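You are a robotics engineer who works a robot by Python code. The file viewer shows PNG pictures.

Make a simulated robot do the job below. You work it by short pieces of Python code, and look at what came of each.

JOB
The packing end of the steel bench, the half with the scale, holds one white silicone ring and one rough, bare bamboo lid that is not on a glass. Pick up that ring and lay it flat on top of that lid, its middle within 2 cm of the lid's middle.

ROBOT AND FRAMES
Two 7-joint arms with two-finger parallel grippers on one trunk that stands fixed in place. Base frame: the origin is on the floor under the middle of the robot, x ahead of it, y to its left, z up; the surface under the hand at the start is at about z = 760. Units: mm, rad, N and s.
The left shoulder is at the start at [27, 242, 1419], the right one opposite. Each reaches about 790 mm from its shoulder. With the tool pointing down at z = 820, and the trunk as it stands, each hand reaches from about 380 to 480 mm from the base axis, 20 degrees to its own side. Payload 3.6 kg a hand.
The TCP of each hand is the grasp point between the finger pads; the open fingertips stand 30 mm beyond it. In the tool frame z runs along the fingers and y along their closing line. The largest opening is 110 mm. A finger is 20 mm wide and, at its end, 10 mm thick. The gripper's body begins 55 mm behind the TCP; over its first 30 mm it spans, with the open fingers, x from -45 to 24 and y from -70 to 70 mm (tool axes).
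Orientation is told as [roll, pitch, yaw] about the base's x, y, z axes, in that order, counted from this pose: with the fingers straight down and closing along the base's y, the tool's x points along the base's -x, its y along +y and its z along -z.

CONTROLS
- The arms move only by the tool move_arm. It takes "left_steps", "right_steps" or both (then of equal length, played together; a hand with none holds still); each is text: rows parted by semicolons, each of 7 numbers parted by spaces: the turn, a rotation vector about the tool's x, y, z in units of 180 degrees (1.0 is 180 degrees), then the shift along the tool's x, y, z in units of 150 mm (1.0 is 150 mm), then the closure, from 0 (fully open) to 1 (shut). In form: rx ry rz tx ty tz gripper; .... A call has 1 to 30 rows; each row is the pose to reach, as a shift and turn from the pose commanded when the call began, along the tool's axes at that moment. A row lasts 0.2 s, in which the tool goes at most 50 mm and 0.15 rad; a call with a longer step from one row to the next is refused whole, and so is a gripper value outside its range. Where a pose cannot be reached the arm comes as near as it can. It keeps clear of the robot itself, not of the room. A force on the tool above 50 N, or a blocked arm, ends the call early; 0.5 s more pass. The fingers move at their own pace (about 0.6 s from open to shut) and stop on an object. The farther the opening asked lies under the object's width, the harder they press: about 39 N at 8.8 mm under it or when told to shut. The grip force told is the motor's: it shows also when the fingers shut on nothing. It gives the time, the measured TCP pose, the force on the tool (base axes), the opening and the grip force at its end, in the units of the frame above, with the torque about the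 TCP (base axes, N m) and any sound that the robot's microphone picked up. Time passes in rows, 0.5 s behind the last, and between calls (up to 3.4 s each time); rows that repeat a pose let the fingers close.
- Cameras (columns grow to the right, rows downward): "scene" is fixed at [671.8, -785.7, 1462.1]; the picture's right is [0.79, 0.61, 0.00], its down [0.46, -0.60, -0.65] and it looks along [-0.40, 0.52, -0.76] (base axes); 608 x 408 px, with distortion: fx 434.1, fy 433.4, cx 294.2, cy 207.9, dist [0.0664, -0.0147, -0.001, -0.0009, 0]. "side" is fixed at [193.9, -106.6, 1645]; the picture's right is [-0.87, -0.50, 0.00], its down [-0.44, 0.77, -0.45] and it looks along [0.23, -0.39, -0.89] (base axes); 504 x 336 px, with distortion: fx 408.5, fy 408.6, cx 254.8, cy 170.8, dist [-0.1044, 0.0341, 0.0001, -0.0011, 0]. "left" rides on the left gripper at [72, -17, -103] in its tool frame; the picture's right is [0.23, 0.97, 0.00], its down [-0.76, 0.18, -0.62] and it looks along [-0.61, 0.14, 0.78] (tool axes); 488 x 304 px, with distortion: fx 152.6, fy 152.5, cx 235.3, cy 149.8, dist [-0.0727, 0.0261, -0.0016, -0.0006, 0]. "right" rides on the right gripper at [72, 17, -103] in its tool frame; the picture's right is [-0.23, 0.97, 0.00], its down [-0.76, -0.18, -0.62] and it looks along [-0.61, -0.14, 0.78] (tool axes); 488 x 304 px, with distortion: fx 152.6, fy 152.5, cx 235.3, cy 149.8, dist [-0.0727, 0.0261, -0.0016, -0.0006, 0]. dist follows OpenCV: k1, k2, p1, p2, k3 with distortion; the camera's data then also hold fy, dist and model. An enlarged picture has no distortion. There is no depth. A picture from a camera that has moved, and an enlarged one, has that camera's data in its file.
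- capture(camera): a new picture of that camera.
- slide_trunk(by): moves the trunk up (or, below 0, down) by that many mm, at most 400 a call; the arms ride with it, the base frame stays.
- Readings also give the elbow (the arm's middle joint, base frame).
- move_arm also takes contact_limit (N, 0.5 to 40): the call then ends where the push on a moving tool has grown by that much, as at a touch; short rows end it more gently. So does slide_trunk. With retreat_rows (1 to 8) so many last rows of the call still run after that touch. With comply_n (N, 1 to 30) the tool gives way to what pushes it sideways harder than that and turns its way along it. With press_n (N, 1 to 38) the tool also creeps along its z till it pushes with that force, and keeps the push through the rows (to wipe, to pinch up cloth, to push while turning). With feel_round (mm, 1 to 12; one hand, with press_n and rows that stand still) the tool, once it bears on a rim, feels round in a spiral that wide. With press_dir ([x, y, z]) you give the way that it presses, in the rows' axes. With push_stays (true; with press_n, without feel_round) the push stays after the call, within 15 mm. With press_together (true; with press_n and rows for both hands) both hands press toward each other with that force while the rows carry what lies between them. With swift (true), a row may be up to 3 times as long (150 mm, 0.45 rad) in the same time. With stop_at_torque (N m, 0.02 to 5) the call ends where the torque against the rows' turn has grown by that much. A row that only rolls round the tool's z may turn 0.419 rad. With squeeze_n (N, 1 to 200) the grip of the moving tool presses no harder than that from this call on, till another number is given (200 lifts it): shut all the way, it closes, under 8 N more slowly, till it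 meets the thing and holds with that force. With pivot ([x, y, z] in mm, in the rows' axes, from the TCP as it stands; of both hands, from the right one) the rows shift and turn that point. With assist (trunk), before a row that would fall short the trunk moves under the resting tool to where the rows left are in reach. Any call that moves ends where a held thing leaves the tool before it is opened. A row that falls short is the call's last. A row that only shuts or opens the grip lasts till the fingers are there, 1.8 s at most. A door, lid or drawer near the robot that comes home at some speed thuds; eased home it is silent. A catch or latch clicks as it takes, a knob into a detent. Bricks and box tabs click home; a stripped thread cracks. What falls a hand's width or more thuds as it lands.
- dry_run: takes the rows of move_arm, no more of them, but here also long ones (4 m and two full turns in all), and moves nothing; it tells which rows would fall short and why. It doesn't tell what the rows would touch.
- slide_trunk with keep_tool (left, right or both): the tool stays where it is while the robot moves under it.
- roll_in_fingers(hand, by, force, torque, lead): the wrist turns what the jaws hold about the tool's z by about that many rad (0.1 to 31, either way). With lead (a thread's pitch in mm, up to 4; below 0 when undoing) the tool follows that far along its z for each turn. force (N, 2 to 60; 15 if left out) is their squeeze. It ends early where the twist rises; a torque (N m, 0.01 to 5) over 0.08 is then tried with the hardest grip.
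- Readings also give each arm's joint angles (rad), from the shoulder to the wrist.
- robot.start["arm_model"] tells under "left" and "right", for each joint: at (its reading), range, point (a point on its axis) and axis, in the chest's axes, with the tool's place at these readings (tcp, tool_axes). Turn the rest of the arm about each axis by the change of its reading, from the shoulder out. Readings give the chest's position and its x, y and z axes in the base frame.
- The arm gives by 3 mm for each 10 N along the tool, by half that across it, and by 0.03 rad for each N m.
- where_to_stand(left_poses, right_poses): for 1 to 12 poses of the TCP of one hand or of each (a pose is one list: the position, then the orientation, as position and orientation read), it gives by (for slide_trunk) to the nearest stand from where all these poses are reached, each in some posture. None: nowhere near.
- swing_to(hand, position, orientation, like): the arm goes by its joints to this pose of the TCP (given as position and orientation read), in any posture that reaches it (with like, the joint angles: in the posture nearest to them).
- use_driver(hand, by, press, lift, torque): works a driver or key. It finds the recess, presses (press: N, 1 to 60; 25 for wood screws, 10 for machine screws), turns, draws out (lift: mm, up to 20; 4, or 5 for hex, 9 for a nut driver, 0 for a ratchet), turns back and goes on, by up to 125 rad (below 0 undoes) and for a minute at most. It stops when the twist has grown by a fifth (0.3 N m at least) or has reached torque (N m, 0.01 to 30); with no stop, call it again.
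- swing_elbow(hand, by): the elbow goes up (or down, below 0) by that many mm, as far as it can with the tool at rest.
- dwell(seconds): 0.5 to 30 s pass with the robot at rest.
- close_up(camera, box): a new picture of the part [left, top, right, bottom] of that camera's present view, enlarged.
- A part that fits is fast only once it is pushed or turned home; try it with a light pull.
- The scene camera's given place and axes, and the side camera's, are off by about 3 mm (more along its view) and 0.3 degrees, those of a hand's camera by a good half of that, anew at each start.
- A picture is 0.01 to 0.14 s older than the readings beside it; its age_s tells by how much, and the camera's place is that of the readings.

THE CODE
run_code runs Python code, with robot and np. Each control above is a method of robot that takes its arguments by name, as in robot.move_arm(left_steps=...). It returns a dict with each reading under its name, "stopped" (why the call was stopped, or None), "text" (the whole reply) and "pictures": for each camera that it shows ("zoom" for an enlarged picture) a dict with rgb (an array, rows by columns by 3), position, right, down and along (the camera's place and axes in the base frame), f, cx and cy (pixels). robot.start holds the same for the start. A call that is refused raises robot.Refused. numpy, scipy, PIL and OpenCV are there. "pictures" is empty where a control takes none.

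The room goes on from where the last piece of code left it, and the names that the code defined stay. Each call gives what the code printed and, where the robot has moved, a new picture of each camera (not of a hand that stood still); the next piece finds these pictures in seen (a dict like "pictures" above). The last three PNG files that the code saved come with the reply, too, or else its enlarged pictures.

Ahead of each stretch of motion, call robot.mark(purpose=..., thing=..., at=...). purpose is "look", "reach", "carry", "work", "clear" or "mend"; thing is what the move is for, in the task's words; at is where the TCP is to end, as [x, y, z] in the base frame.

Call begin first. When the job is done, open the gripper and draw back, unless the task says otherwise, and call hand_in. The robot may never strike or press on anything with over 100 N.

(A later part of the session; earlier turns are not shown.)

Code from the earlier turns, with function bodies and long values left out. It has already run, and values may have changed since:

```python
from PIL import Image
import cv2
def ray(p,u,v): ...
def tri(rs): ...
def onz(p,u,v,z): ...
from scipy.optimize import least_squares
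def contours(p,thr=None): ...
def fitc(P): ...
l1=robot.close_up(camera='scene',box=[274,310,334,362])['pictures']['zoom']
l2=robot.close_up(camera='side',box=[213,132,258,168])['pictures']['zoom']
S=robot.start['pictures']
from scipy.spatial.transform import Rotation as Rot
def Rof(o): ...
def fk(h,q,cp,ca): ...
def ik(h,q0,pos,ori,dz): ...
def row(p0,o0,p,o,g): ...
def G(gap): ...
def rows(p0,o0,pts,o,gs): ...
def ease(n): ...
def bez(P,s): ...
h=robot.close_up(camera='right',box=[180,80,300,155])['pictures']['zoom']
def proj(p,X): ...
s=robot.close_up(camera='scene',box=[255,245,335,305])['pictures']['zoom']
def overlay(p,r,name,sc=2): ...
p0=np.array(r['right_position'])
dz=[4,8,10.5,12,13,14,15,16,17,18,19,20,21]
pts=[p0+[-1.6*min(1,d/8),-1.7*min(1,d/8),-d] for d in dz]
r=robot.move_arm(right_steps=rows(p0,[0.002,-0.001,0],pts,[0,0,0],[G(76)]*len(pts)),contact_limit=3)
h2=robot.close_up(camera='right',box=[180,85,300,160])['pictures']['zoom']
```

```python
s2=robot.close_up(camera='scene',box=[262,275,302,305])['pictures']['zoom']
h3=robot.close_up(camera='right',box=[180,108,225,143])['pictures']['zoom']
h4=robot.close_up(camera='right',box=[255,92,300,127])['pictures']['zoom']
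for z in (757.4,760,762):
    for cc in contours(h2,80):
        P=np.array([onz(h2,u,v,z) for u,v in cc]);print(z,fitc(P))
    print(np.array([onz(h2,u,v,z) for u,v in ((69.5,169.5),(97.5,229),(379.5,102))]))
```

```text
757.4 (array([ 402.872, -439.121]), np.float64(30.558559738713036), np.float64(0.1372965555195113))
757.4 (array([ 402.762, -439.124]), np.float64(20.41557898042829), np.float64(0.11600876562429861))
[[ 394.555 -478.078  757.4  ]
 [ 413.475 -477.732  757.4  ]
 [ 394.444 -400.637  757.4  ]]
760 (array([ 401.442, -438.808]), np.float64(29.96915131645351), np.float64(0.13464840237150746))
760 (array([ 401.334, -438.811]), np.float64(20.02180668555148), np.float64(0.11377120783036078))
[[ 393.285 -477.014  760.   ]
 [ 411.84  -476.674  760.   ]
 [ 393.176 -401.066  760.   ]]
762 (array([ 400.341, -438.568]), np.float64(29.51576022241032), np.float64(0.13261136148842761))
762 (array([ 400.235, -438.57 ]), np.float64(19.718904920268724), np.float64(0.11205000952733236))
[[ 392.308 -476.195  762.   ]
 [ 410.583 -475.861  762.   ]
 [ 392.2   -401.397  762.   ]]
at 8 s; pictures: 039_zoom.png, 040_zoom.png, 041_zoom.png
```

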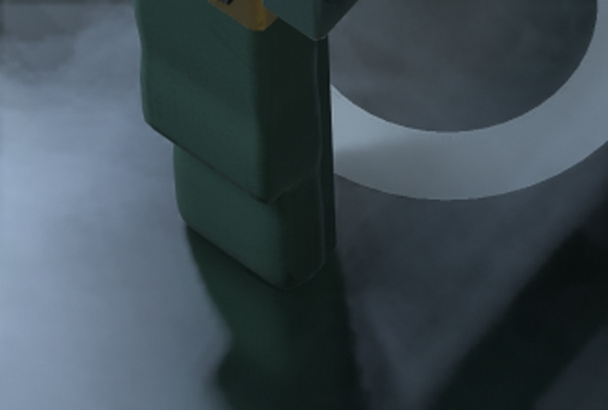

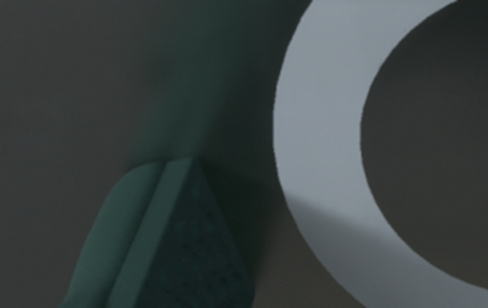

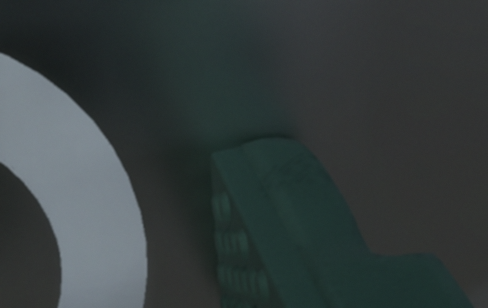

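```python
robot.mark(purpose='reach',thing='white silicone ring',at=[402,-439,790])
gs=[G(76)]*2+[G(54)]*5
r=robot.move_arm(right_steps='; '.join('0 0 0 0 0 0 %.4f'%g for g in gs),press_n=3,squeeze_n=12);print(r['text'])
h5=robot.close_up(camera='right',box=[180,85,300,160])['pictures']['zoom']
s3=robot.close_up(camera='scene',box=[255,245,335,305])['pictures']['zoom']
l5=robot.close_up(camera='side',box=[220,170,280,215])['pictures']['zoom']
```

```text
t: 10.3
left_position: [279.4, -53.6, 814.3]
left_orientation: [0.0, -0.001, -0.001]
left_contact_force: [0.2, 0.7, 1.1]
left_mean force: [-0.01, -0.05, 0.1]
left_ft_torque: [0.02, 0.04, -0.01]
left_finger_gap: 109.8
left_grip_force: 0.1
left_joint angles: [0.361, -0.079, -1.042, 1.772, 1.216, -2.562, 2.138]
left_elbow: [149.9, 191.9, 921.8]
right_position: [402.0, -439.0, 790.9]
right_orientation: [0.001, -0.001, 0.001]
right_contact_force: [0.4, -0.5, 2.9]
right_mean force: [-0.1, -0.29, 2.91]
right_ft_torque: [0.01, 0.01, 0.02]
right_finger_gap: 52.9
right_grip_force: 0.1
right_joint angles: [0.335, 1.007, -0.503, 1.606, 1.497, -1.649, 0.794]
right_elbow: [128.1, -500.4, 1053.2]
right joints allow a turn about the tool's z of: [2.269, -3.665]
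trunk travel left (down, up): [-335.0, 428.0]
chest position: [43.4, -0.4, 1221.4]
chest axes: [[0.993, 0.0, -0.118], [0.0, 1.0, 0.0001], [0.118, -0.0001, 0.993]]
at 11 s; pictures: scene, right, side, 043_zoom.png, 044_zoom.png, 045_zoom.png
```

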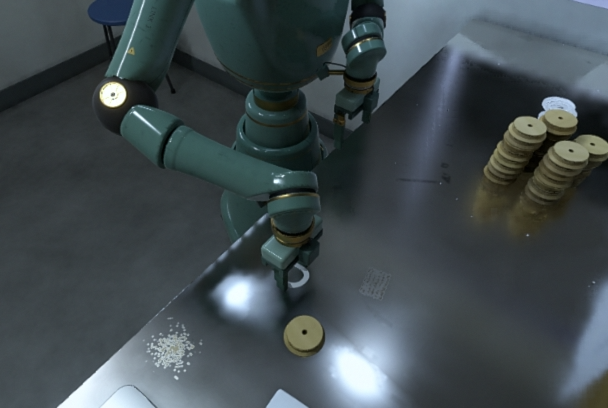

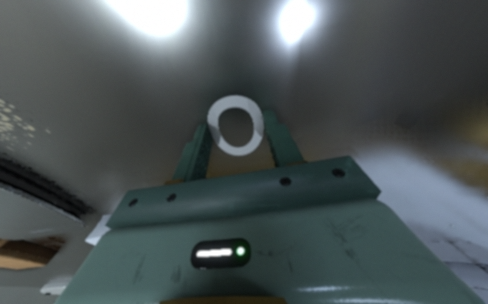

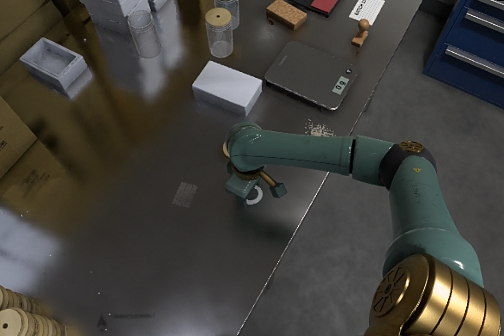

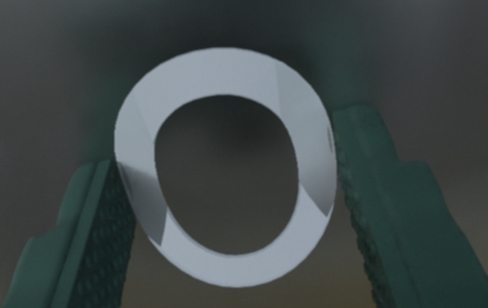

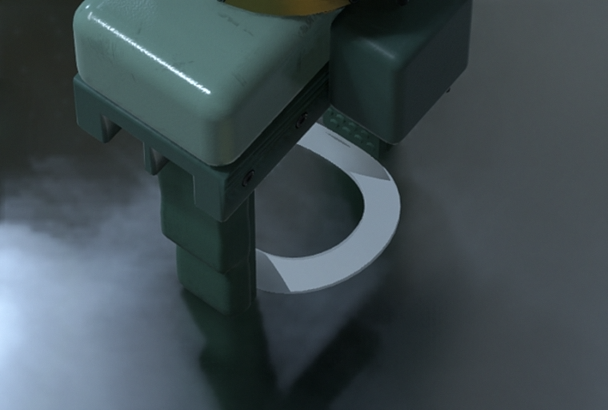

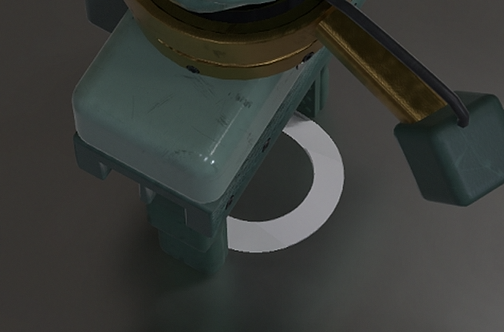

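```python
h6=robot.close_up(camera='right',box=[195,90,280,160])['pictures']['zoom']
s6=robot.close_up(camera='scene',box=[275,257,320,292])['pictures']['zoom']
lp=robot.capture(camera='left')['pictures']['left']
d=np.array([402,-439,762])-lp['position'];print(d@lp['right'],d@lp['down'],d@lp['along'])
d6=robot.close_up(camera='side',box=[236,180,272,208])['pictures']['zoom']
def big(p,name,sc=2,gain=1.5):
    im=cv2.resize(p['rgb'],None,fx=sc,fy=sc,interpolation=cv2.INTER_CUBIC)
    Image.fromarray(np.clip(im*gain,0,255).astype(np.uint8)).save(name)
big(h6,'h6.png',3);big(s6,'s6.png');big(d6,'d6.png')
```

```text
-404.63276999999994 -15.658410000000066 188.33616000000004
at 15 s; pictures: h6.png, s6.png, d6.png
```

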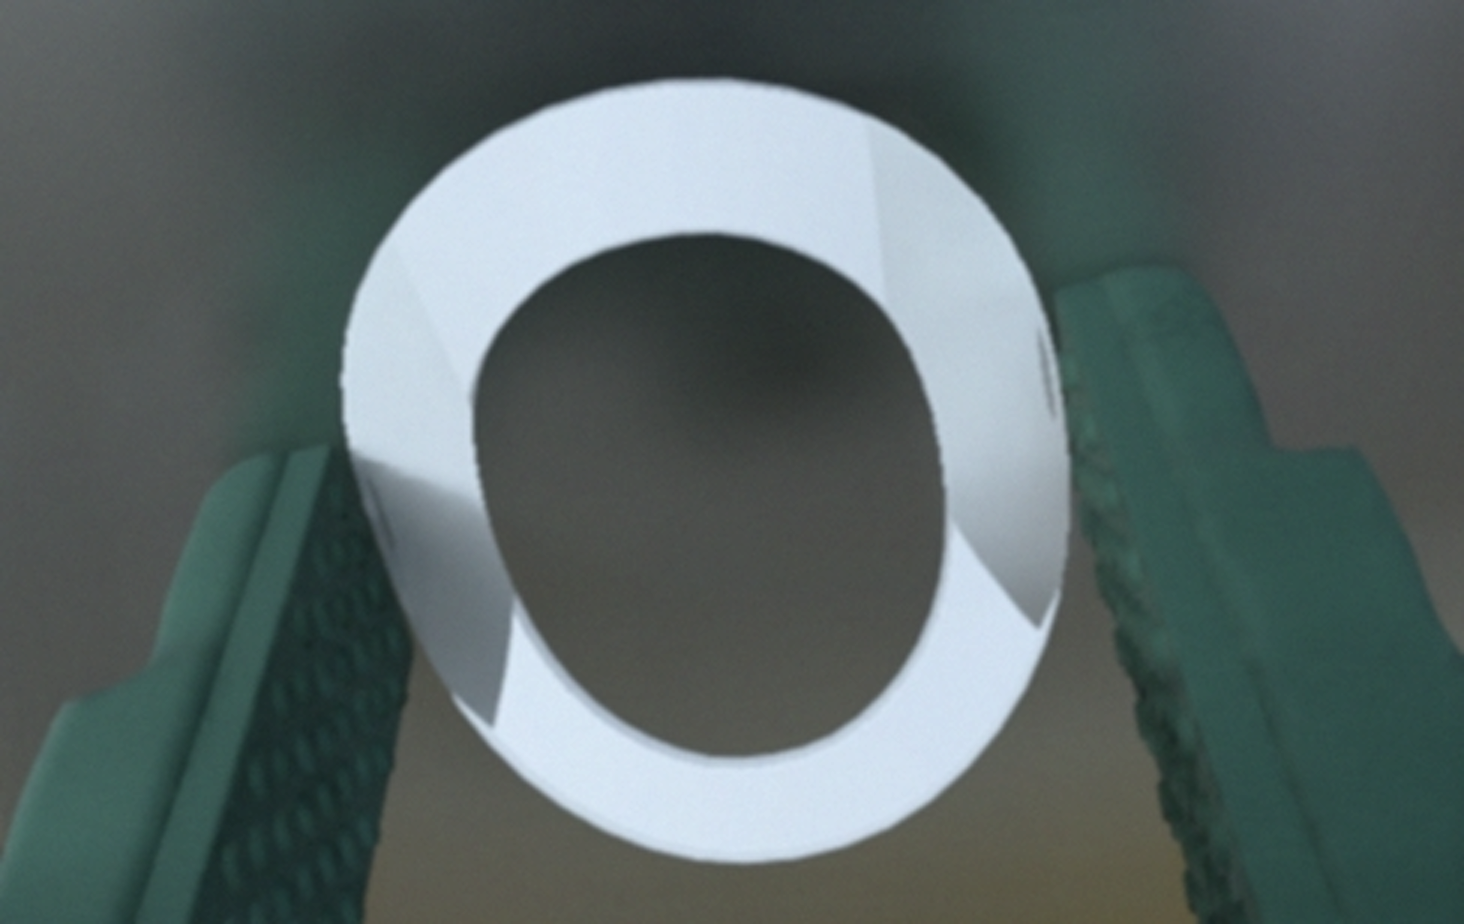

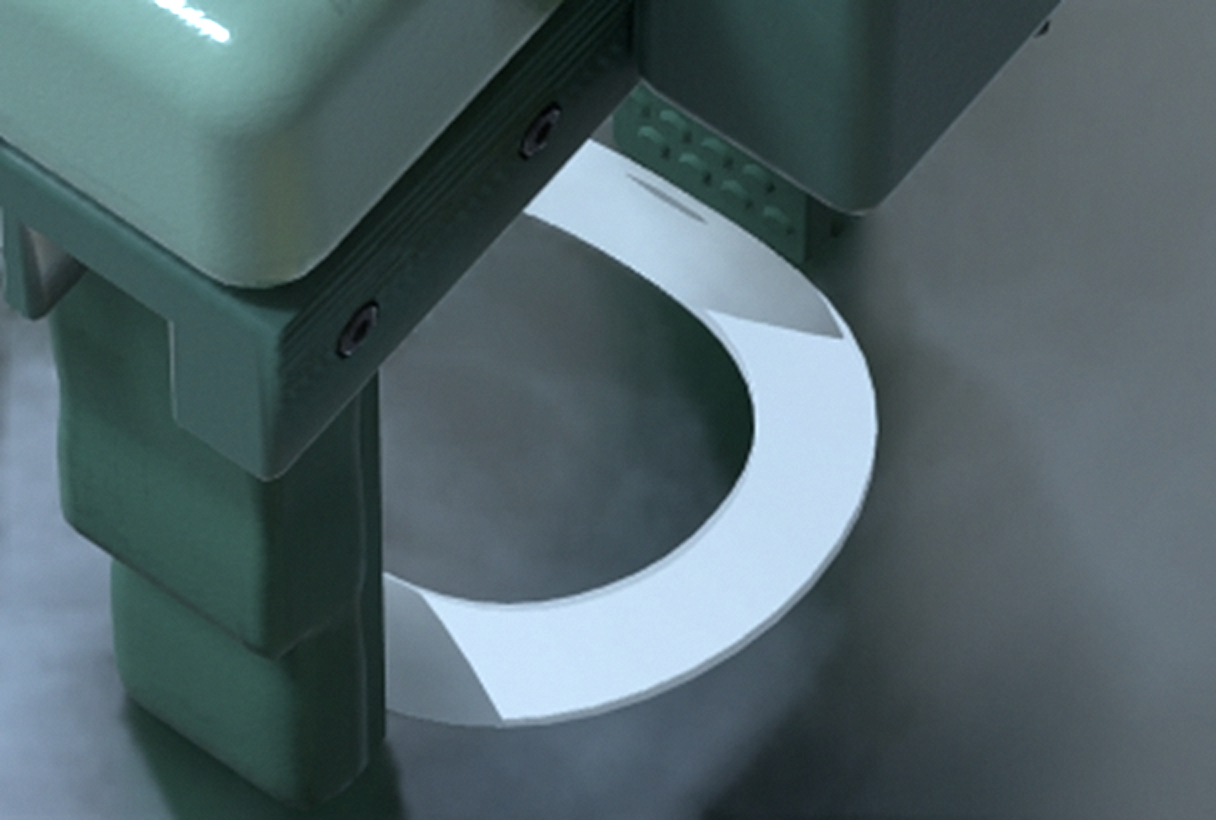

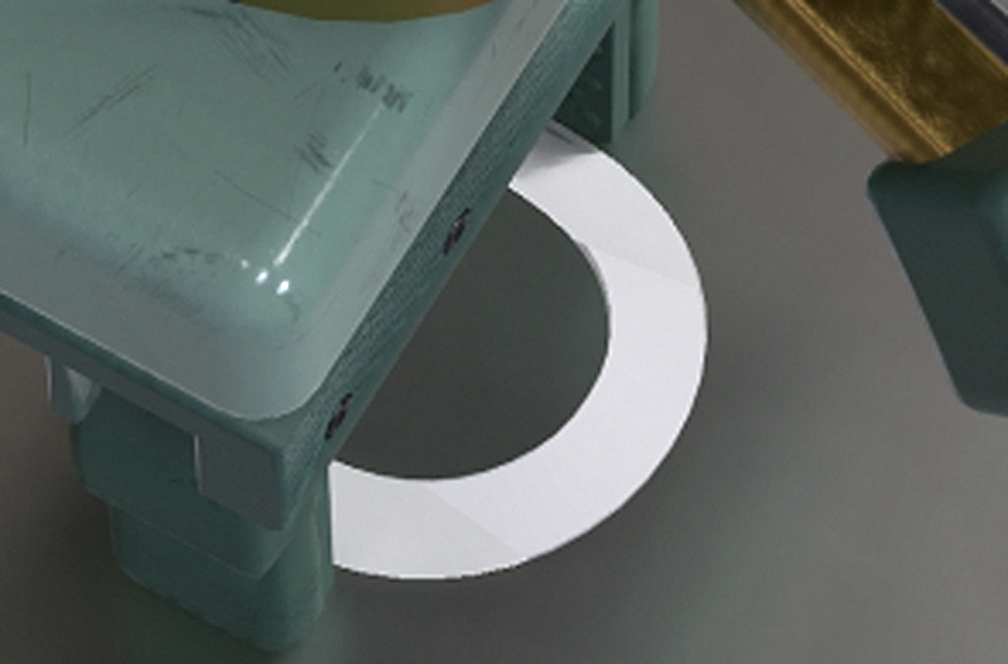

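```python
def outline(p,pts,sc,z): return np.array([onz(p,u/sc,v/sc,z) for u,v in pts])
oc,ic=contours(h6,85)
import matplotlib
matplotlib.use('Agg')
import matplotlib.pyplot as plt
fig,ax=plt.subplots(1,3,figsize=(15,5.5))
so=[(590,138),(700,200),(800,272),(860,355),(878,425),(860,510),(800,600),(700,675),(600,712),(500,726),(390,710)]
si=[(528,215),(630,262),(708,315),(755,420),(720,510),(620,582),(510,602),(425,592)]
do=[(555,122),(640,178),(690,250),(708,330),(690,410),(640,485),(560,545),(430,579),(335,565)]
di=[(510,185),(580,247),(608,325),(580,405),(510,460),(420,479),(335,462)]
o0c,i0c=contours(h2,80)
for A,dz in zip(ax,(0,4,8)):
    z=757.4+dz
    for cc in (o0c,i0c):
        P=outline(h2,cc,1,757.4)-[402.8,-439.1,0];A.plot(P[:,0],P[:,1],'k:',lw=.6)
    for cc in (oc,ic):
        P=outline(h6,cc,1,z)-[402.8,-439.1,0];A.plot(P[:,0],P[:,1],'b')
    for cc in (so,si):
        P=outline(s6,cc,2,z)-[401.63,-438.7,0];A.plot(P[:,0],P[:,1],'r.-')
    for cc in (do,di):
        P=outline(d6,cc,2,z)-[401.05,-440.8,0];A.plot(P[:,0],P[:,1],'g.-')
    A.set_aspect('equal');A.set_title(str(dz));A.grid()
plt.tight_layout();plt.savefig('shape.png',dpi=90)
```

```text
Traceback (most recent call last):
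  File "code14", line 3, in <module>
    import matplotlib
ModuleNotFoundError: No module named 'matplotlib'
at 15 s; pictures: none, as the robot has not moved
```

```python
so=[(590,138),(700,200),(800,272),(860,355),(878,425),(860,510),(800,600),(700,675),(600,712),(500,726),(390,710)]
si=[(528,215),(630,262),(708,315),(755,420),(720,510),(620,582),(510,602),(425,592)]
do=[(555,122),(640,178),(690,250),(708,330),(690,410),(640,485),(560,545),(430,579),(335,565)]
di=[(510,185),(580,247),(608,325),(580,405),(510,460),(420,479),(335,462)]
o0c,i0c=contours(h2,80)
ims=[]
for dz in (0,4,8):
    z=757.4+dz;im=np.full((480,480,3),255,np.uint8)
    def pl(P,c): cv2.polylines(im,[np.int32(np.c_[240+5*P[:,0],240-5*P[:,1]])],False,c,1,cv2.LINE_AA)
    for cc in (o0c,i0c): pl(outline(h2,cc,1,757.4)-[402.8,-439.1,0],(170,170,170))
    for cc in (oc,ic): pl(outline(h6,cc,1,z)-[402.8,-439.1,0],(0,0,255))
    for cc in (so,si): pl(outline(s6,cc,2,z)-[401.63,-438.7,0],(255,0,0))
    for cc in (do,di): pl(outline(d6,cc,2,z)-[401.05,-440.8,0],(0,160,0))
    ims.append(im)
Image.fromarray(np.hstack(ims)).save('shape.png')
```

```text
at 15 s; pictures: shape.png
```

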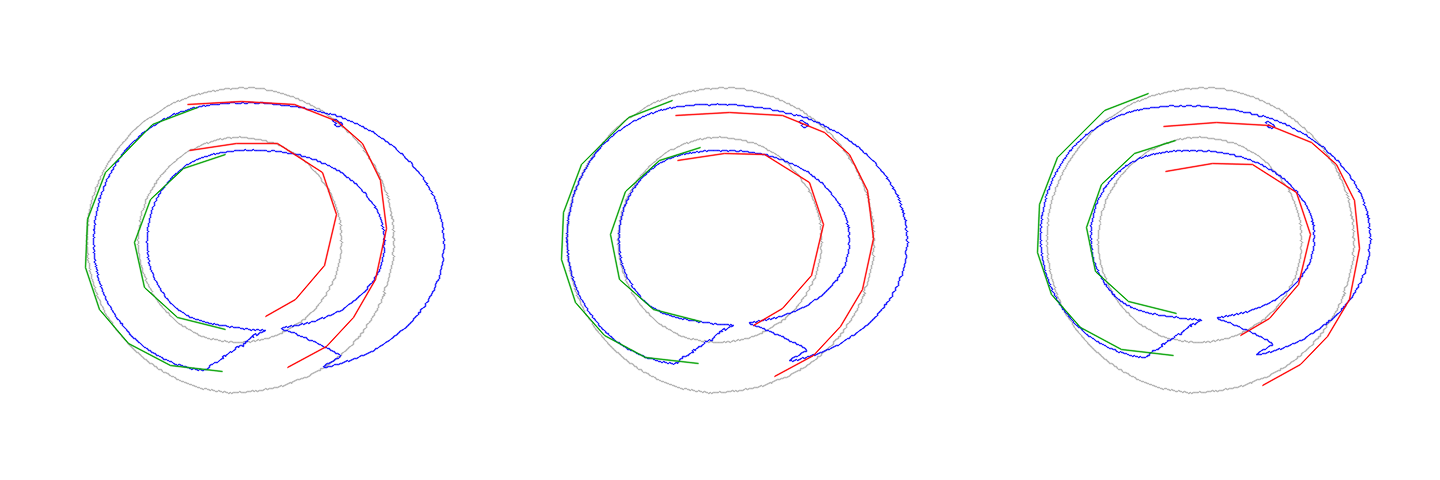

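```python
robot.mark(purpose='carry',thing='white silicone ring',at=[490,-522,810])
p0=np.array(r['right_position'])
pts=[p0+[0,0,28*s] for s in ease(7)]
r=robot.move_arm(right_steps=rows(p0,[0,0,0],pts,[0,0,0],[G(54)]*len(pts)));print(r['text'])
h7=robot.close_up(camera='right',box=[195,90,280,160])['pictures']['zoom']
s7=robot.close_up(camera='scene',box=[255,235,335,295])['pictures']['zoom']
d7=robot.close_up(camera='side',box=[220,165,280,210])['pictures']['zoom']
```

```text
t: 16.6
left_position: [279.4, -53.6, 814.4]
left_orientation: [0.0, -0.001, -0.001]
left_contact_force: [0.8, -0.2, -0.1]
left_ft_torque: [-0.03, 0.02, 0.0]
left_finger_gap: 109.8
left_grip_force: 0.1
left_joint angles: [0.361, -0.079, -1.042, 1.772, 1.216, -2.562, 2.138]
left_elbow: [149.9, 191.9, 921.8]
right_position: [400.0, -440.4, 817.6]
right_orientation: [0.0, -0.001, 0.001]
right_contact_force: [-0.1, 0.0, 0.1]
right_ft_torque: [0.0, 0.03, 0.02]
right_finger_gap: 53.1
right_grip_force: 0.7
right_joint angles: [0.347, 1.065, -0.496, 1.676, 1.566, -1.7, 0.848]
right_elbow: [124.2, -507.2, 1065.7]
right joints allow a turn about the tool's z of: [2.094, -3.84]
trunk travel left (down, up): [-335.0, 428.0]
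chest position: [43.5, -0.5, 1221.3]
chest axes: [[0.993, 0.0, -0.1181], [0.0, 1.0, 0.0002], [0.1181, -0.0002, 0.993]]
at 17 s; pictures: scene, right, side, 052_zoom.png, 053_zoom.png, 054_zoom.png
```

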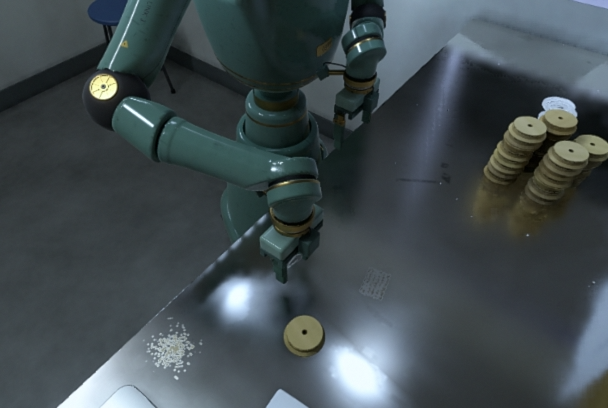

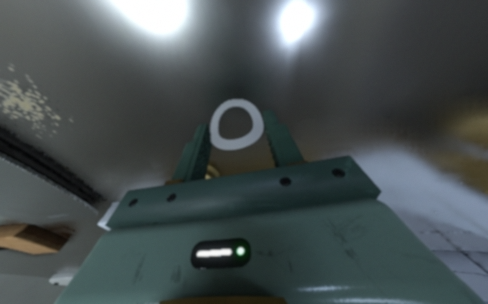

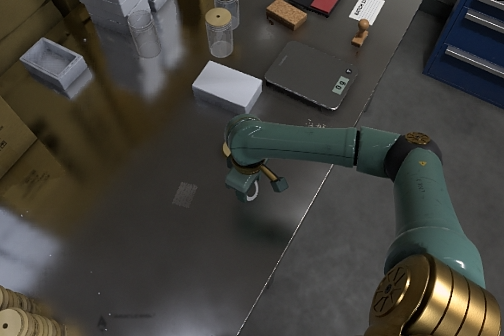

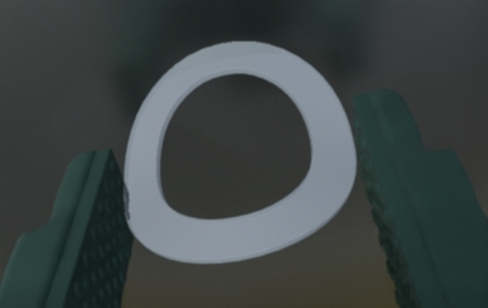

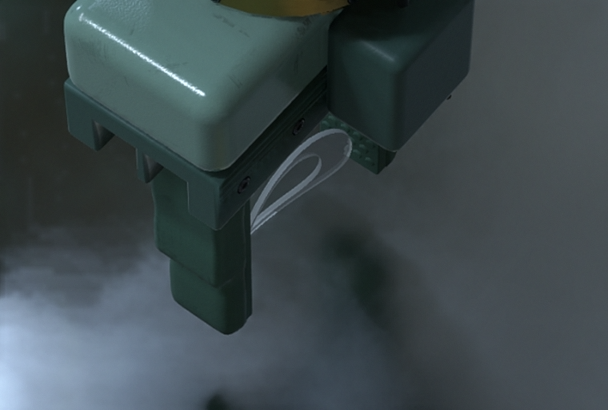

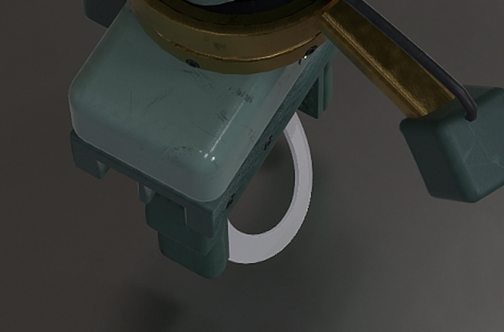

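```python
h8=robot.close_up(camera='right',box=[195,90,280,160])['pictures']['zoom']
s8=robot.close_up(camera='scene',box=[270,245,320,285])['pictures']['zoom']
d8=robot.close_up(camera='side',box=[234,176,272,206])['pictures']['zoom']
l8=robot.close_up(camera='left',box=[0,110,50,160])['pictures']['zoom']
big(s8,'s6.png');big(d8,'d6.png')
Image.fromarray(np.clip(cv2.resize(np.hstack([h8['rgb'],l8['rgb']]),None,fx=1.5,fy=1.5)*1.5,0,255).astype(np.uint8)).save('h6.png')
print(proj(l8,[400,-440,785]))
```

```text
[-631.728  226.279]
at 17 s; pictures: s6.png, d6.png, h6.png
```

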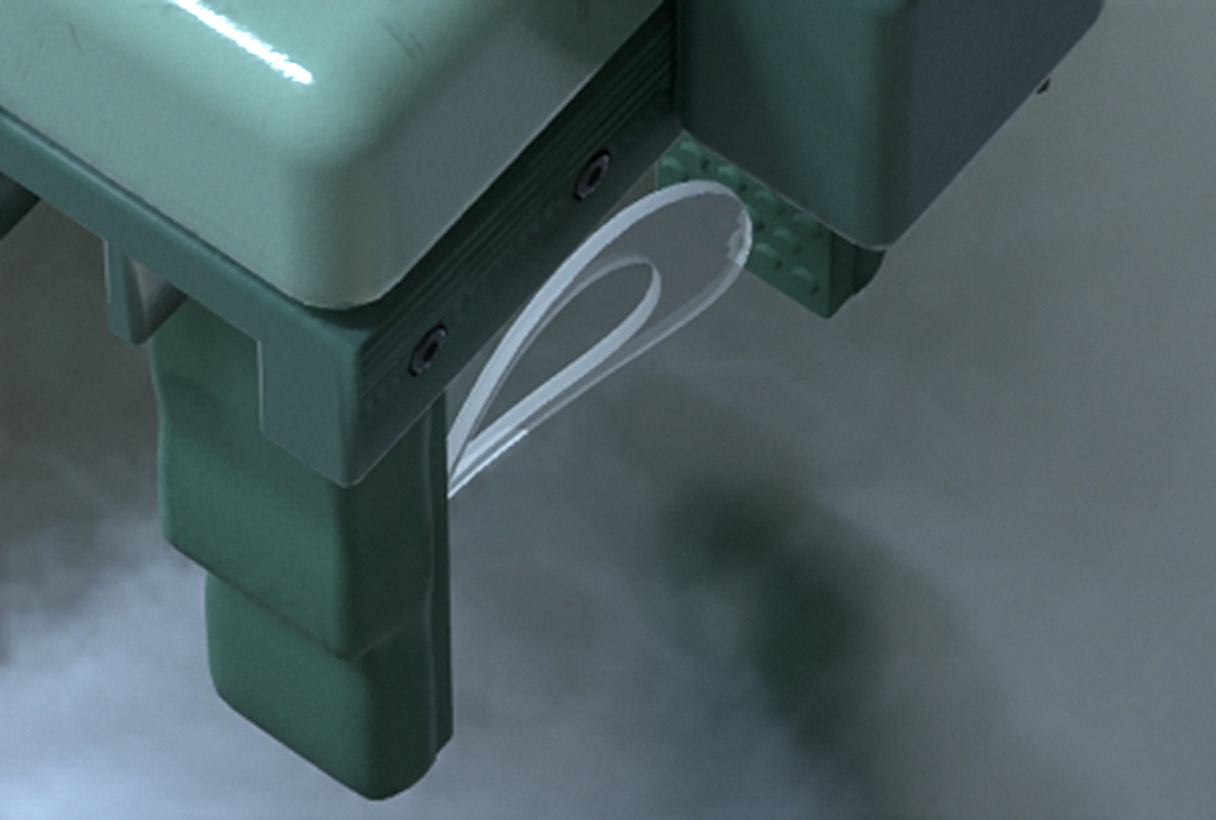

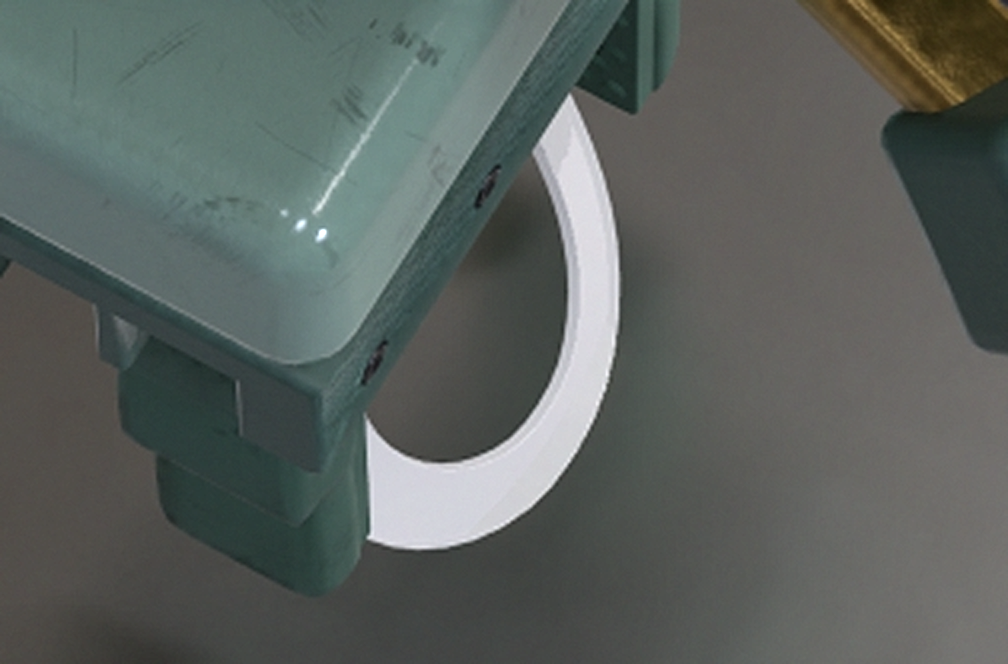

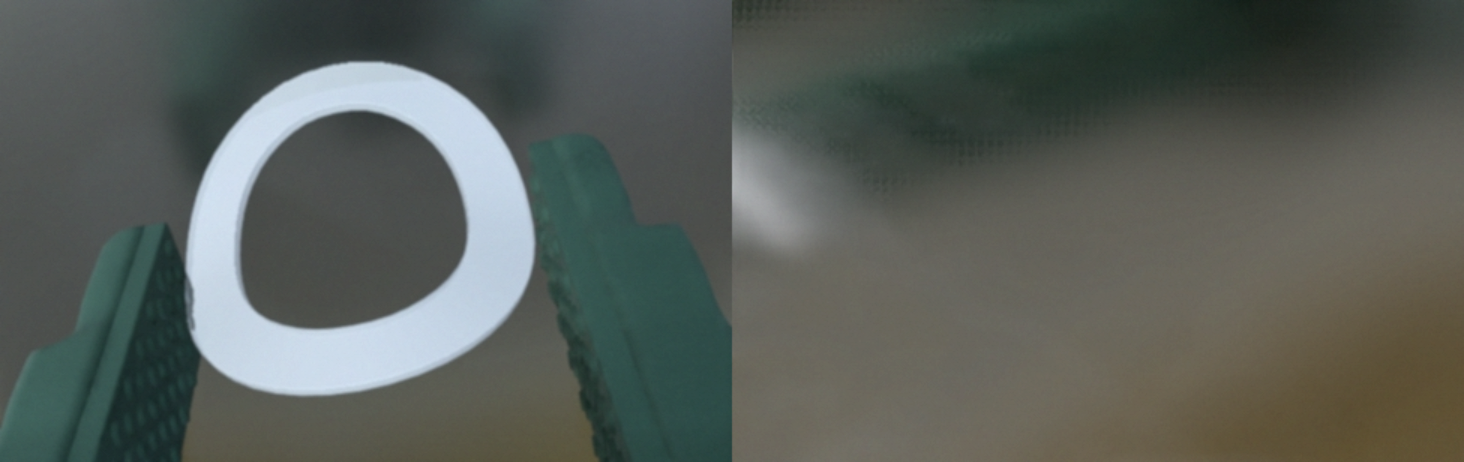

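```python
from scipy.spatial import cKDTree
OFF={'hand':np.array([402.8,-439.1,757.4]),'scene':np.array([401.63,-438.7,757.4]),'side':np.array([401.05,-440.8,757.4])}
TH=np.linspace(0,2*np.pi,720,endpoint=False)
def model(x,rad):
    # centre(3), rotvec(3), curvature along x, along y, ovality ; frame: origin = ring's first place
    c=x[:3];R=Rot.from_rotvec(x[3:6]).as_matrix();kx,ky,e=x[6:9]
    X=(rad+e+x[9])*np.cos(TH);Y=(rad-e+x[9])*np.sin(TH);Zz=kx*(X/30)**2+ky*(Y/30)**2-ky*.78
    return (R@np.c_[X,Y,Zz].T).T+c
def projs(p,X):
    d=X-p['position'];w=d@p['along'];return np.c_[p['cx']+p['f']*(d@p['right'])/w,p['cy']+p['f']*(d@p['down'])/w],w.mean()/p['f']
def fitring(obs,x0):
    def f(x):
        out=[]
        for p,key,rad,pts,w in obs:
            uv,s=projs(p,model(x,rad)+OFF[key]);out.append(w*s*cKDTree(uv).query(pts)[0])
        return np.concatenate(out+[0.02*x[6:9],[x[9]]])
    s=least_squares(f,x0,x_scale=[1,1,1,.03,.03,.03,1,1,1,1],diff_step=1e-3);return s.x,np.sqrt(np.mean(s.fun**2))
oc,ic=contours(h8,90)
obs=[(h8,'hand',30.5,oc[::20],1),(h8,'hand',20.4,ic[::14],1),
(s8,'scene',30.5,np.array([(455,440),(510,340),(570,270),(640,210),(700,187),(742,225),(720,285),(640,345),(530,425),(460,480)])/2,1.5),
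(s8,'scene',20.4,np.array([(590,275),(640,260),(655,295),(610,345),(520,410)])/2,1.5),
(d8,'side',30.5,np.array([(570,97),(605,185),(620,290),(603,400),(555,485),(490,535),(425,550),(372,538)])/2,1.5),
(d8,'side',20.4,np.array([(535,155),(562,230),(567,320),(540,405),(490,453),(435,462),(385,440)])/2,1.5)]
for t in (-1.1,-1.6):
    x,e=fitring(obs,np.array([.1,.1,27,.01,t,.01,8,.1,2,-1]));M=model(x,30.5)
    print(x,e,'low',M[M[:,2].argmin()],'high',M[M[:,2].argmax()],'ymin',M[M[:,1].argmin()],'ymax',M[M[:,1].argmax()])
```

```text
[-0.438 -1.722 26.851  0.008 -1.261  0.017  2.119 -7.12   2.457  0.015] 0.7019500207300198 low [-18.214  -2.11   -2.077] high [ 1.885 -1.582 60.727] ymin [  0.593 -29.767  26.455] ymax [-0.186 26.343 26.837]
[-0.404 -1.741 26.848  0.01  -1.261  0.017  2.14  -7.135  2.457  0.028] 0.7018852546199955 low [-18.22   -2.118  -2.081] high [ 1.886 -1.634 60.748] ymin [  0.66  -29.798  26.421] ymax [-0.172 26.337 26.86 ]
at 17 s; pictures: none, as the robot has not moved
```

```python
robot.mark(purpose='carry',thing='white silicone ring',at=[490,-522,810])
p0=np.array(r['right_position']);tgt=np.array([490.3,-521.8,852.])
ctrl=[p0,p0+[0,0,25],p0+[0,0,45],[440,-477,855],tgt]
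pts=[bez(ctrl,s) for s in ease(20)]
print(np.array(pts).round(1)[::2])
r=robot.move_arm(right_steps=rows(p0,[0,0,0],pts,[0,0,0],[G(54)]*len(pts)));print(r['text'])
h9=robot.close_up(camera='right',box=[190,80,285,165])['pictures']['zoom']
s9=robot.close_up(camera='scene',box=[260,290,350,360])['pictures']['zoom']
d9=robot.close_up(camera='side',box=[205,120,270,170])['pictures']['zoom']
```

```text
[[ 400.  -440.4  818.3]
 [ 400.  -440.4  823.5]
 [ 400.6 -440.9  832.2]
 [ 403.1 -443.3  841.7]
 [ 410.  -449.5  849.5]
 [ 422.8 -461.1  854. ]
 [ 440.7 -477.3  855. ]
 [ 460.8 -495.4  854.1]
 [ 478.3 -511.1  852.8]
 [ 488.8 -520.5  852.1]]
t: 20.9
left_position: [279.5, -53.7, 814.3]
left_orientation: [0.0, -0.001, -0.001]
left_contact_force: [0.5, -0.7, -0.3]
left_ft_torque: [0.02, 0.01, 0.0]
left_finger_gap: 109.8
left_grip_force: 0.0
left_joint angles: [0.361, -0.079, -1.042, 1.772, 1.216, -2.562, 2.138]
left_elbow: [149.9, 191.9, 921.8]
right_position: [490.0, -519.5, 851.7]
right_orientation: [0.003, 0.001, 0.001]
right_contact_force: [1.0, -0.5, 0.1]
right_ft_torque: [0.01, 0.0, -0.02]
right_finger_gap: 53.1
right_grip_force: 0.4
right_joint angles: [0.756, 0.894, -0.513, 1.11, 1.588, -1.866, 0.524]
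right_elbow: [204.6, -476.1, 1068.6]
right joints allow a turn about the tool's z of: [2.443, -3.491]
trunk travel left (down, up): [-335.0, 428.0]
chest position: [43.6, -0.5, 1221.3]
chest axes: [[0.993, 0.0, -0.1182], [0.0, 1.0, 0.0003], [0.1182, -0.0003, 0.993]]
at 21 s; pictures: scene, right, side, 061_zoom.png, 062_zoom.png, 063_zoom.png
```

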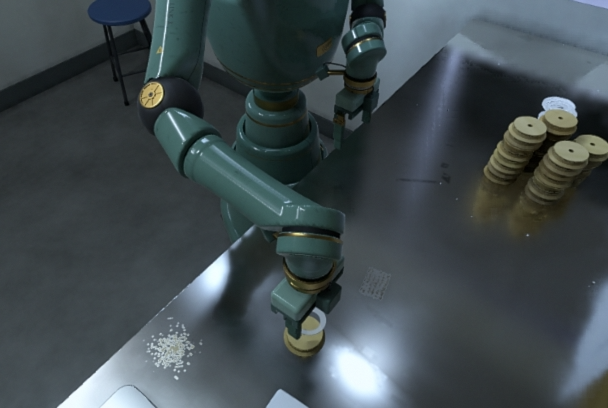

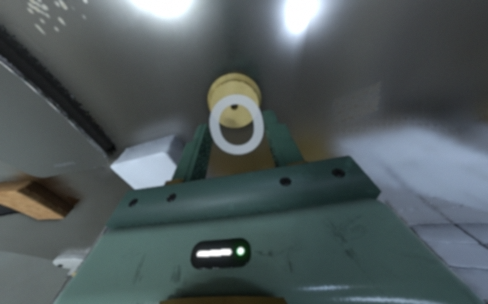

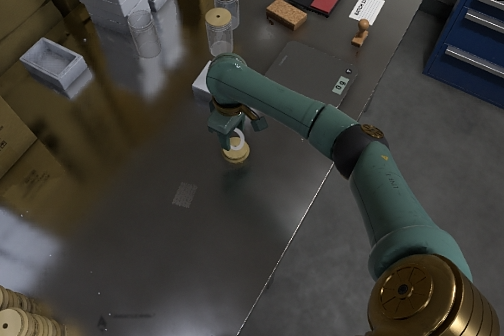

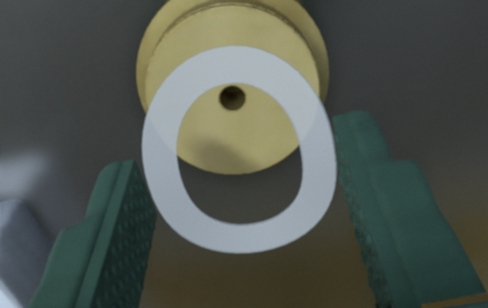

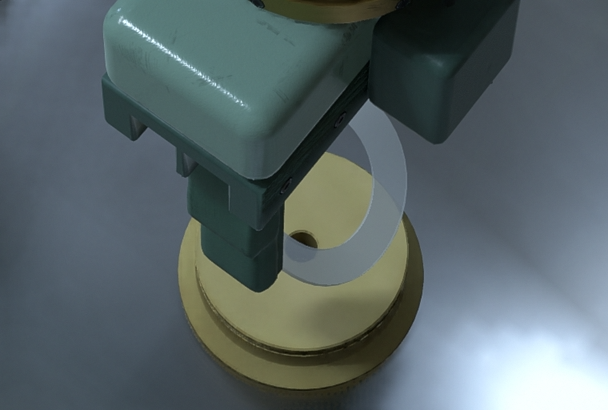

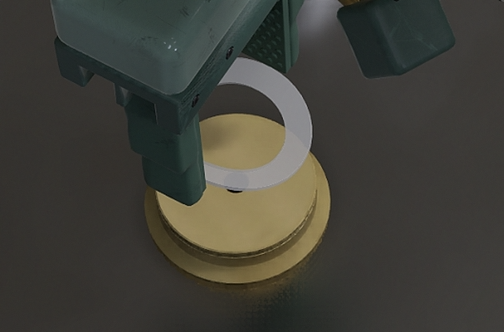

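```python
A=lambda l:np.array(l,float)
obs=[(h9,'hand',30.5,A([(234,45),(190,58),(158,90),(142,145),(152,195),(185,238),(240,253),(295,240),(328,207),(336,165),(325,110),(290,66)]),1),
(h9,'hand',20.4,A([(234,83),(200,96),(180,127),(177,155),(190,197),(238,224),(285,208),(302,170),(296,130),(270,96)]),1),
(s9,'scene',30.5,A([(385,112),(402,145),(408,185),(400,230),(375,265),(330,286),(290,275)]),1.5),
(s9,'scene',20.4,A([(352,125),(368,155),(373,190),(362,225),(325,249),(290,237)]),1.5),
(d9,'side',30.5,A([(243,58),(280,72),(305,103),(312,135),(298,170),(250,190),(208,184)]),1.5),
(d9,'side',20.4,A([(228,84),(265,95),(285,130),(275,158),(245,169),(205,160)]),1.5)]
for t,k in ((0.01,-8),(0.3,-8),(0.01,8)):
    x,e=fitring(obs,np.array([88,-81,60,.01,t,.01,k,.1,2,-1.]));M=model(x,30.5)
    print(x,e,'\n xmin',M[M[:,0].argmin()],'xmax',M[M[:,0].argmax()],'ymin',M[M[:,1].argmin()],'ymax',M[M[:,1].argmax()])
print('lid hand',onz(h9,232.5,97.5,774.3)-OFF['hand'],'scene',onz(l1,308,173,774.3)-OFF['scene'],'side',onz(l2,248.5,141,774.3)-OFF['side'])
print(fitc(np.array([onz(h9,u,v,774.3) for u,v in ((145,85),(232,6),(320,85),(232,174),(170,30),(295,30))])))
```

```text
[ 88.918 -82.131  61.419   0.147  -0.019  -0.317   2.769   4.9     2.202  -0.55 ] 0.9476240844178271 
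 xmin [ 57.212 -79.366  59.892] xmax [120.672 -84.736  61.821] ymin [  91.859 -110.099   57.8  ] ymax [ 85.957 -54.232  65.514]
[ 88.93  -82.154  61.461   0.148  -0.021  -0.317   2.755   5.047   2.181  -0.564] 0.9475146933354233 
 xmin [ 57.265 -79.38   59.749] xmax [120.657 -84.731  61.796] ymin [  91.862 -110.121   57.821] ymax [ 85.978 -54.255  65.564]
[ 88.858 -82.111  61.66    0.152  -0.012  -0.35    2.878   5.182   2.235  -0.522] 0.9380371066187884 
 xmin [ 57.179 -79.245  60.25 ] xmax [120.585 -84.794  61.839] ymin [  91.977 -110.152   57.842] ymax [ 85.448 -54.133  65.895]
lid hand [ 87.995 -83.129  16.9  ] scene [ 89.656 -83.257  16.9  ] side [ 88.824 -82.682  16.9  ]
(array([ 491.004, -522.24 ]), np.float64(30.184812437266604), np.float64(0.12932817003125488))
at 21 s; pictures: none, as the robot has not moved
```

```python
robot.mark(purpose='carry',thing='white silicone ring',at=[490,-521,810])
p0=np.array(r['right_position'])
dz=[3,8,13,18,23,28,32,35.5,38,40,41.5]
pts=[p0+[0,-1.0*min(1,d/25),-d] for d in dz]
r=robot.move_arm(right_steps=rows(p0,[0,0,0],pts,[0,0,0],[G(54)]*len(pts)),contact_limit=3);print(r['text'])
h10=robot.close_up(camera='right',box=[190,80,285,165])['pictures']['zoom']
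s10=robot.close_up(camera='scene',box=[270,305,340,362])['pictures']['zoom']
d10=robot.close_up(camera='side',box=[210,128,262,170])['pictures']['zoom']
```

```text
t: 24.3
left_position: [279.5, -53.7, 814.3]
left_orientation: [0.0, -0.001, -0.001]
left_contact_force: [0.2, -0.2, 0.3]
left_ft_torque: [0.04, 0.02, 0.02]
left_finger_gap: 109.8
left_grip_force: 0.1
left_joint angles: [0.361, -0.079, -1.042, 1.772, 1.216, -2.562, 2.138]
left_elbow: [149.9, 191.9, 921.8]
right_position: [491.4, -524.0, 809.7]
right_orientation: [0.001, 0.001, 0.001]
right_contact_force: [0.4, -0.3, 0.2]
right_ft_torque: [-0.02, -0.01, 0.0]
right_finger_gap: 53.1
right_grip_force: 0.9
right_joint angles: [0.744, 0.829, -0.522, 0.981, 1.487, -1.731, 0.4]
right_elbow: [210.8, -463.7, 1055.2]
right joints allow a turn about the tool's z of: [2.618, -3.316]
trunk travel left (down, up): [-335.0, 428.0]
chest position: [43.6, -0.5, 1221.3]
chest axes: [[0.993, 0.0, -0.1181], [0.0, 1.0, 0.0003], [0.1181, -0.0003, 0.993]]
at 25 s; pictures: scene, right, side, 066_zoom.png, 067_zoom.png, 068_zoom.png
```

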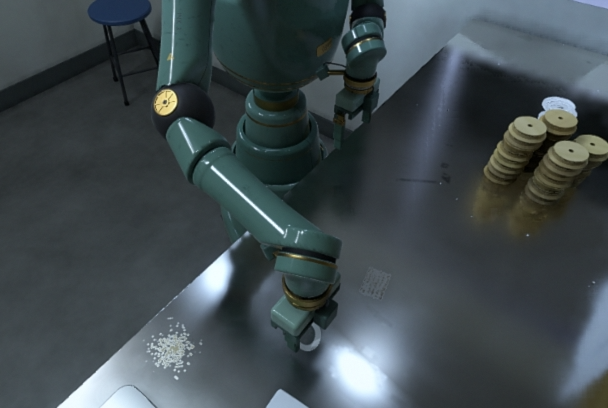

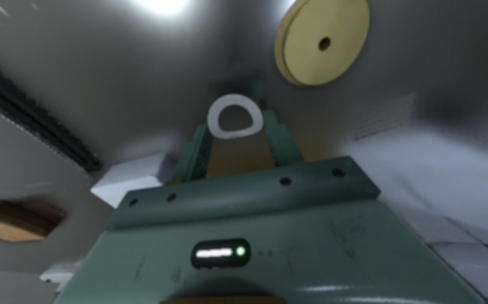

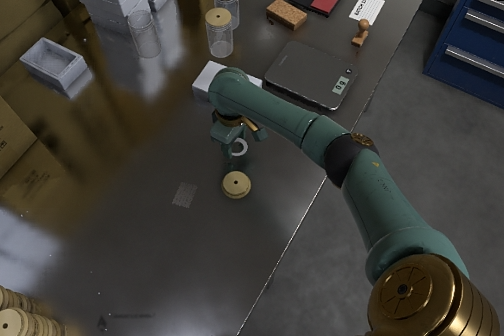

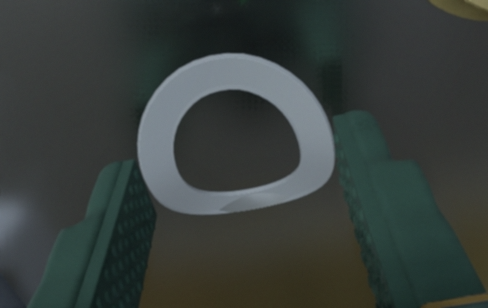

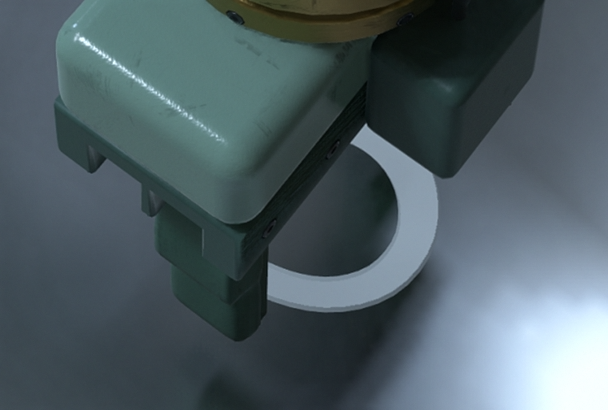

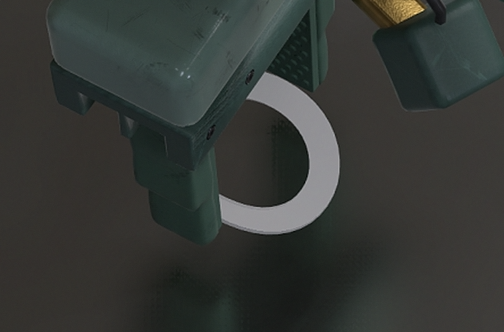

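```python
d11=robot.close_up(camera='side',box=[212,165,262,205])['pictures']['zoom']
h11=robot.close_up(camera='right',box=[265,0,380,95])['pictures']['zoom']
cs=robot.capture(camera='side');print(cs['text'])
sp=cs['pictures']['side']
Image.fromarray(d11['rgb']).save('d11.png');Image.fromarray(h11['rgb']).save('h11.png')
Image.fromarray(cv2.resize(np.hstack([S['side']['rgb'],sp['rgb']]),None,fx=1.5,fy=1.5)).save('cmp.png')
```

```text
taken
at 25 s; pictures: d11.png, h11.png, cmp.png
```

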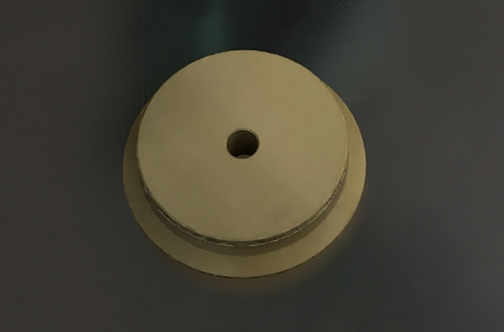

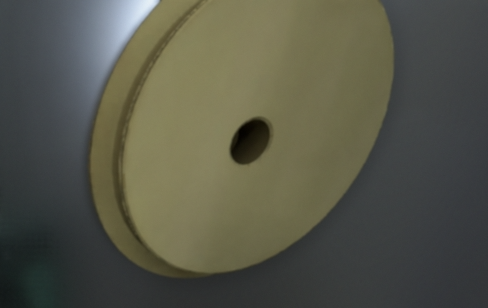

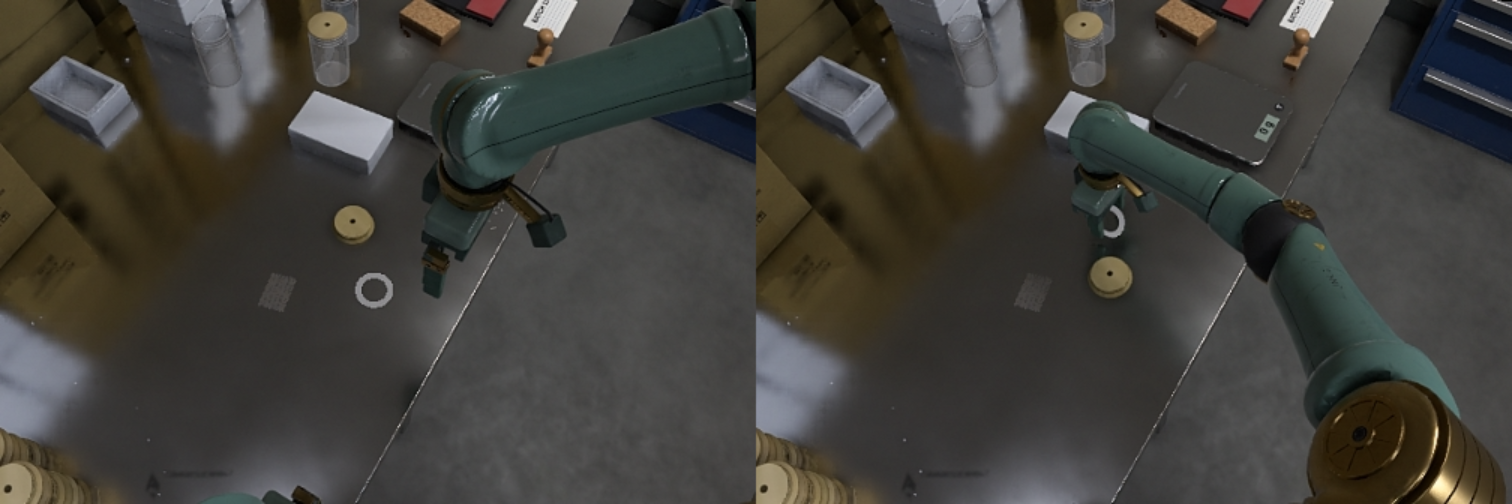

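```python
print('side',onz(d11,242.5,143.5,774.3),'hand',onz(h11,251.5,140.5,774.3),tri([ray(d11,242.5,143.5),ray(h11,251.5,140.5)]))
print('rel side',onz(d11,242.5,143.5,774.3)-OFF['side'],'hand',onz(h11,251.5,140.5,774.3)-OFF['hand'])
print(fitc(np.array([onz(d11,u,v,774.3) for u,v in ((137,145),(243,50),(348,145),(243,241))])))
oc,ic=contours(h10,80)
obs=[(h10,'hand',30.5,oc[::18],1),(h10,'hand',20.4,ic[::12],1),
(s10,'scene',30.5,A([(367,125),(432,175),(438,215),(424,260),(385,297),(330,311),(270,302)]),1.5),
(s10,'scene',20.4,A([(352,143),(385,170),(398,210),(382,252),(330,277),(270,265)]),1.5),
(d10,'side',30.5,A([(268,73),(315,100),(338,160),(322,210),(270,233),(222,222)]),1.5),
(d10,'side',20.4,A([(248,98),(290,118),(309,160),(297,193),(260,207),(220,196)]),1.5)]
for t,k in ((0.01,-8),(0.5,-8),(0.01,8)):
    x,e=fitring(obs,np.array([88,-83,18,.01,t,.01,k,.1,2,-1.]));M=model(x,30.5)
    print(x,e,'\n xmin',M[M[:,0].argmin()],'xmax',M[M[:,0].argmax()],'ymin',M[M[:,1].argmin()],'ymax',M[M[:,1].argmax()])
d12=robot.close_up(camera='side',box=[212,165,262,205])['pictures']['zoom']
h12=robot.close_up(camera='right',box=[195,85,280,155])['pictures']['zoom']
print(np.abs(d12['rgb'].astype(int)-d11['rgb']).mean())
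```

```text
side [ 438.933 -442.554  774.3  ] hand [ 440.037 -440.162  774.3  ] (array([ 438.941, -441.535,  776.834]), [np.float64(0.7022641708795638), np.float64(0.7022641708797172)])
rel side [37.883 -1.754 16.9  ] hand [37.237 -1.062 16.9  ]
(array([ 438.822, -442.38 ]), np.float64(30.05625733399266), np.float64(0.024944302365647205))
[ 90.579 -82.367  17.408  -0.023   0.24    0.146  -4.302   6.497   1.59   -1.002] 1.8346798297445714 
 xmin [ 58.19  -83.757  15.496] xmax [118.5   -82.965   0.977] ymin [  89.764 -110.308   19.056] ymax [ 91.268 -54.403  16.387]
[ 90.574 -82.367  17.379  -0.024   0.24    0.147  -4.269   6.51    1.584  -1.004] 1.8346554398648764 
 xmin [ 58.201 -83.766  15.48 ] xmax [118.501 -82.964   0.987] ymin [  89.771 -110.31    19.042] ymax [ 91.253 -54.4    16.348]
[ 90.627 -82.344  17.4    -0.027   0.245   0.142  -4.269   6.506   1.641  -0.968] 1.8348316789063595 
 xmin [ 58.145 -83.889  15.664] xmax [118.547 -82.86    0.781] ymin [  89.977 -110.259   19.145] ymax [ 91.164 -54.402  16.325]
0.799688834703895
at 25 s; pictures: 073_zoom.png, 074_zoom.png
```

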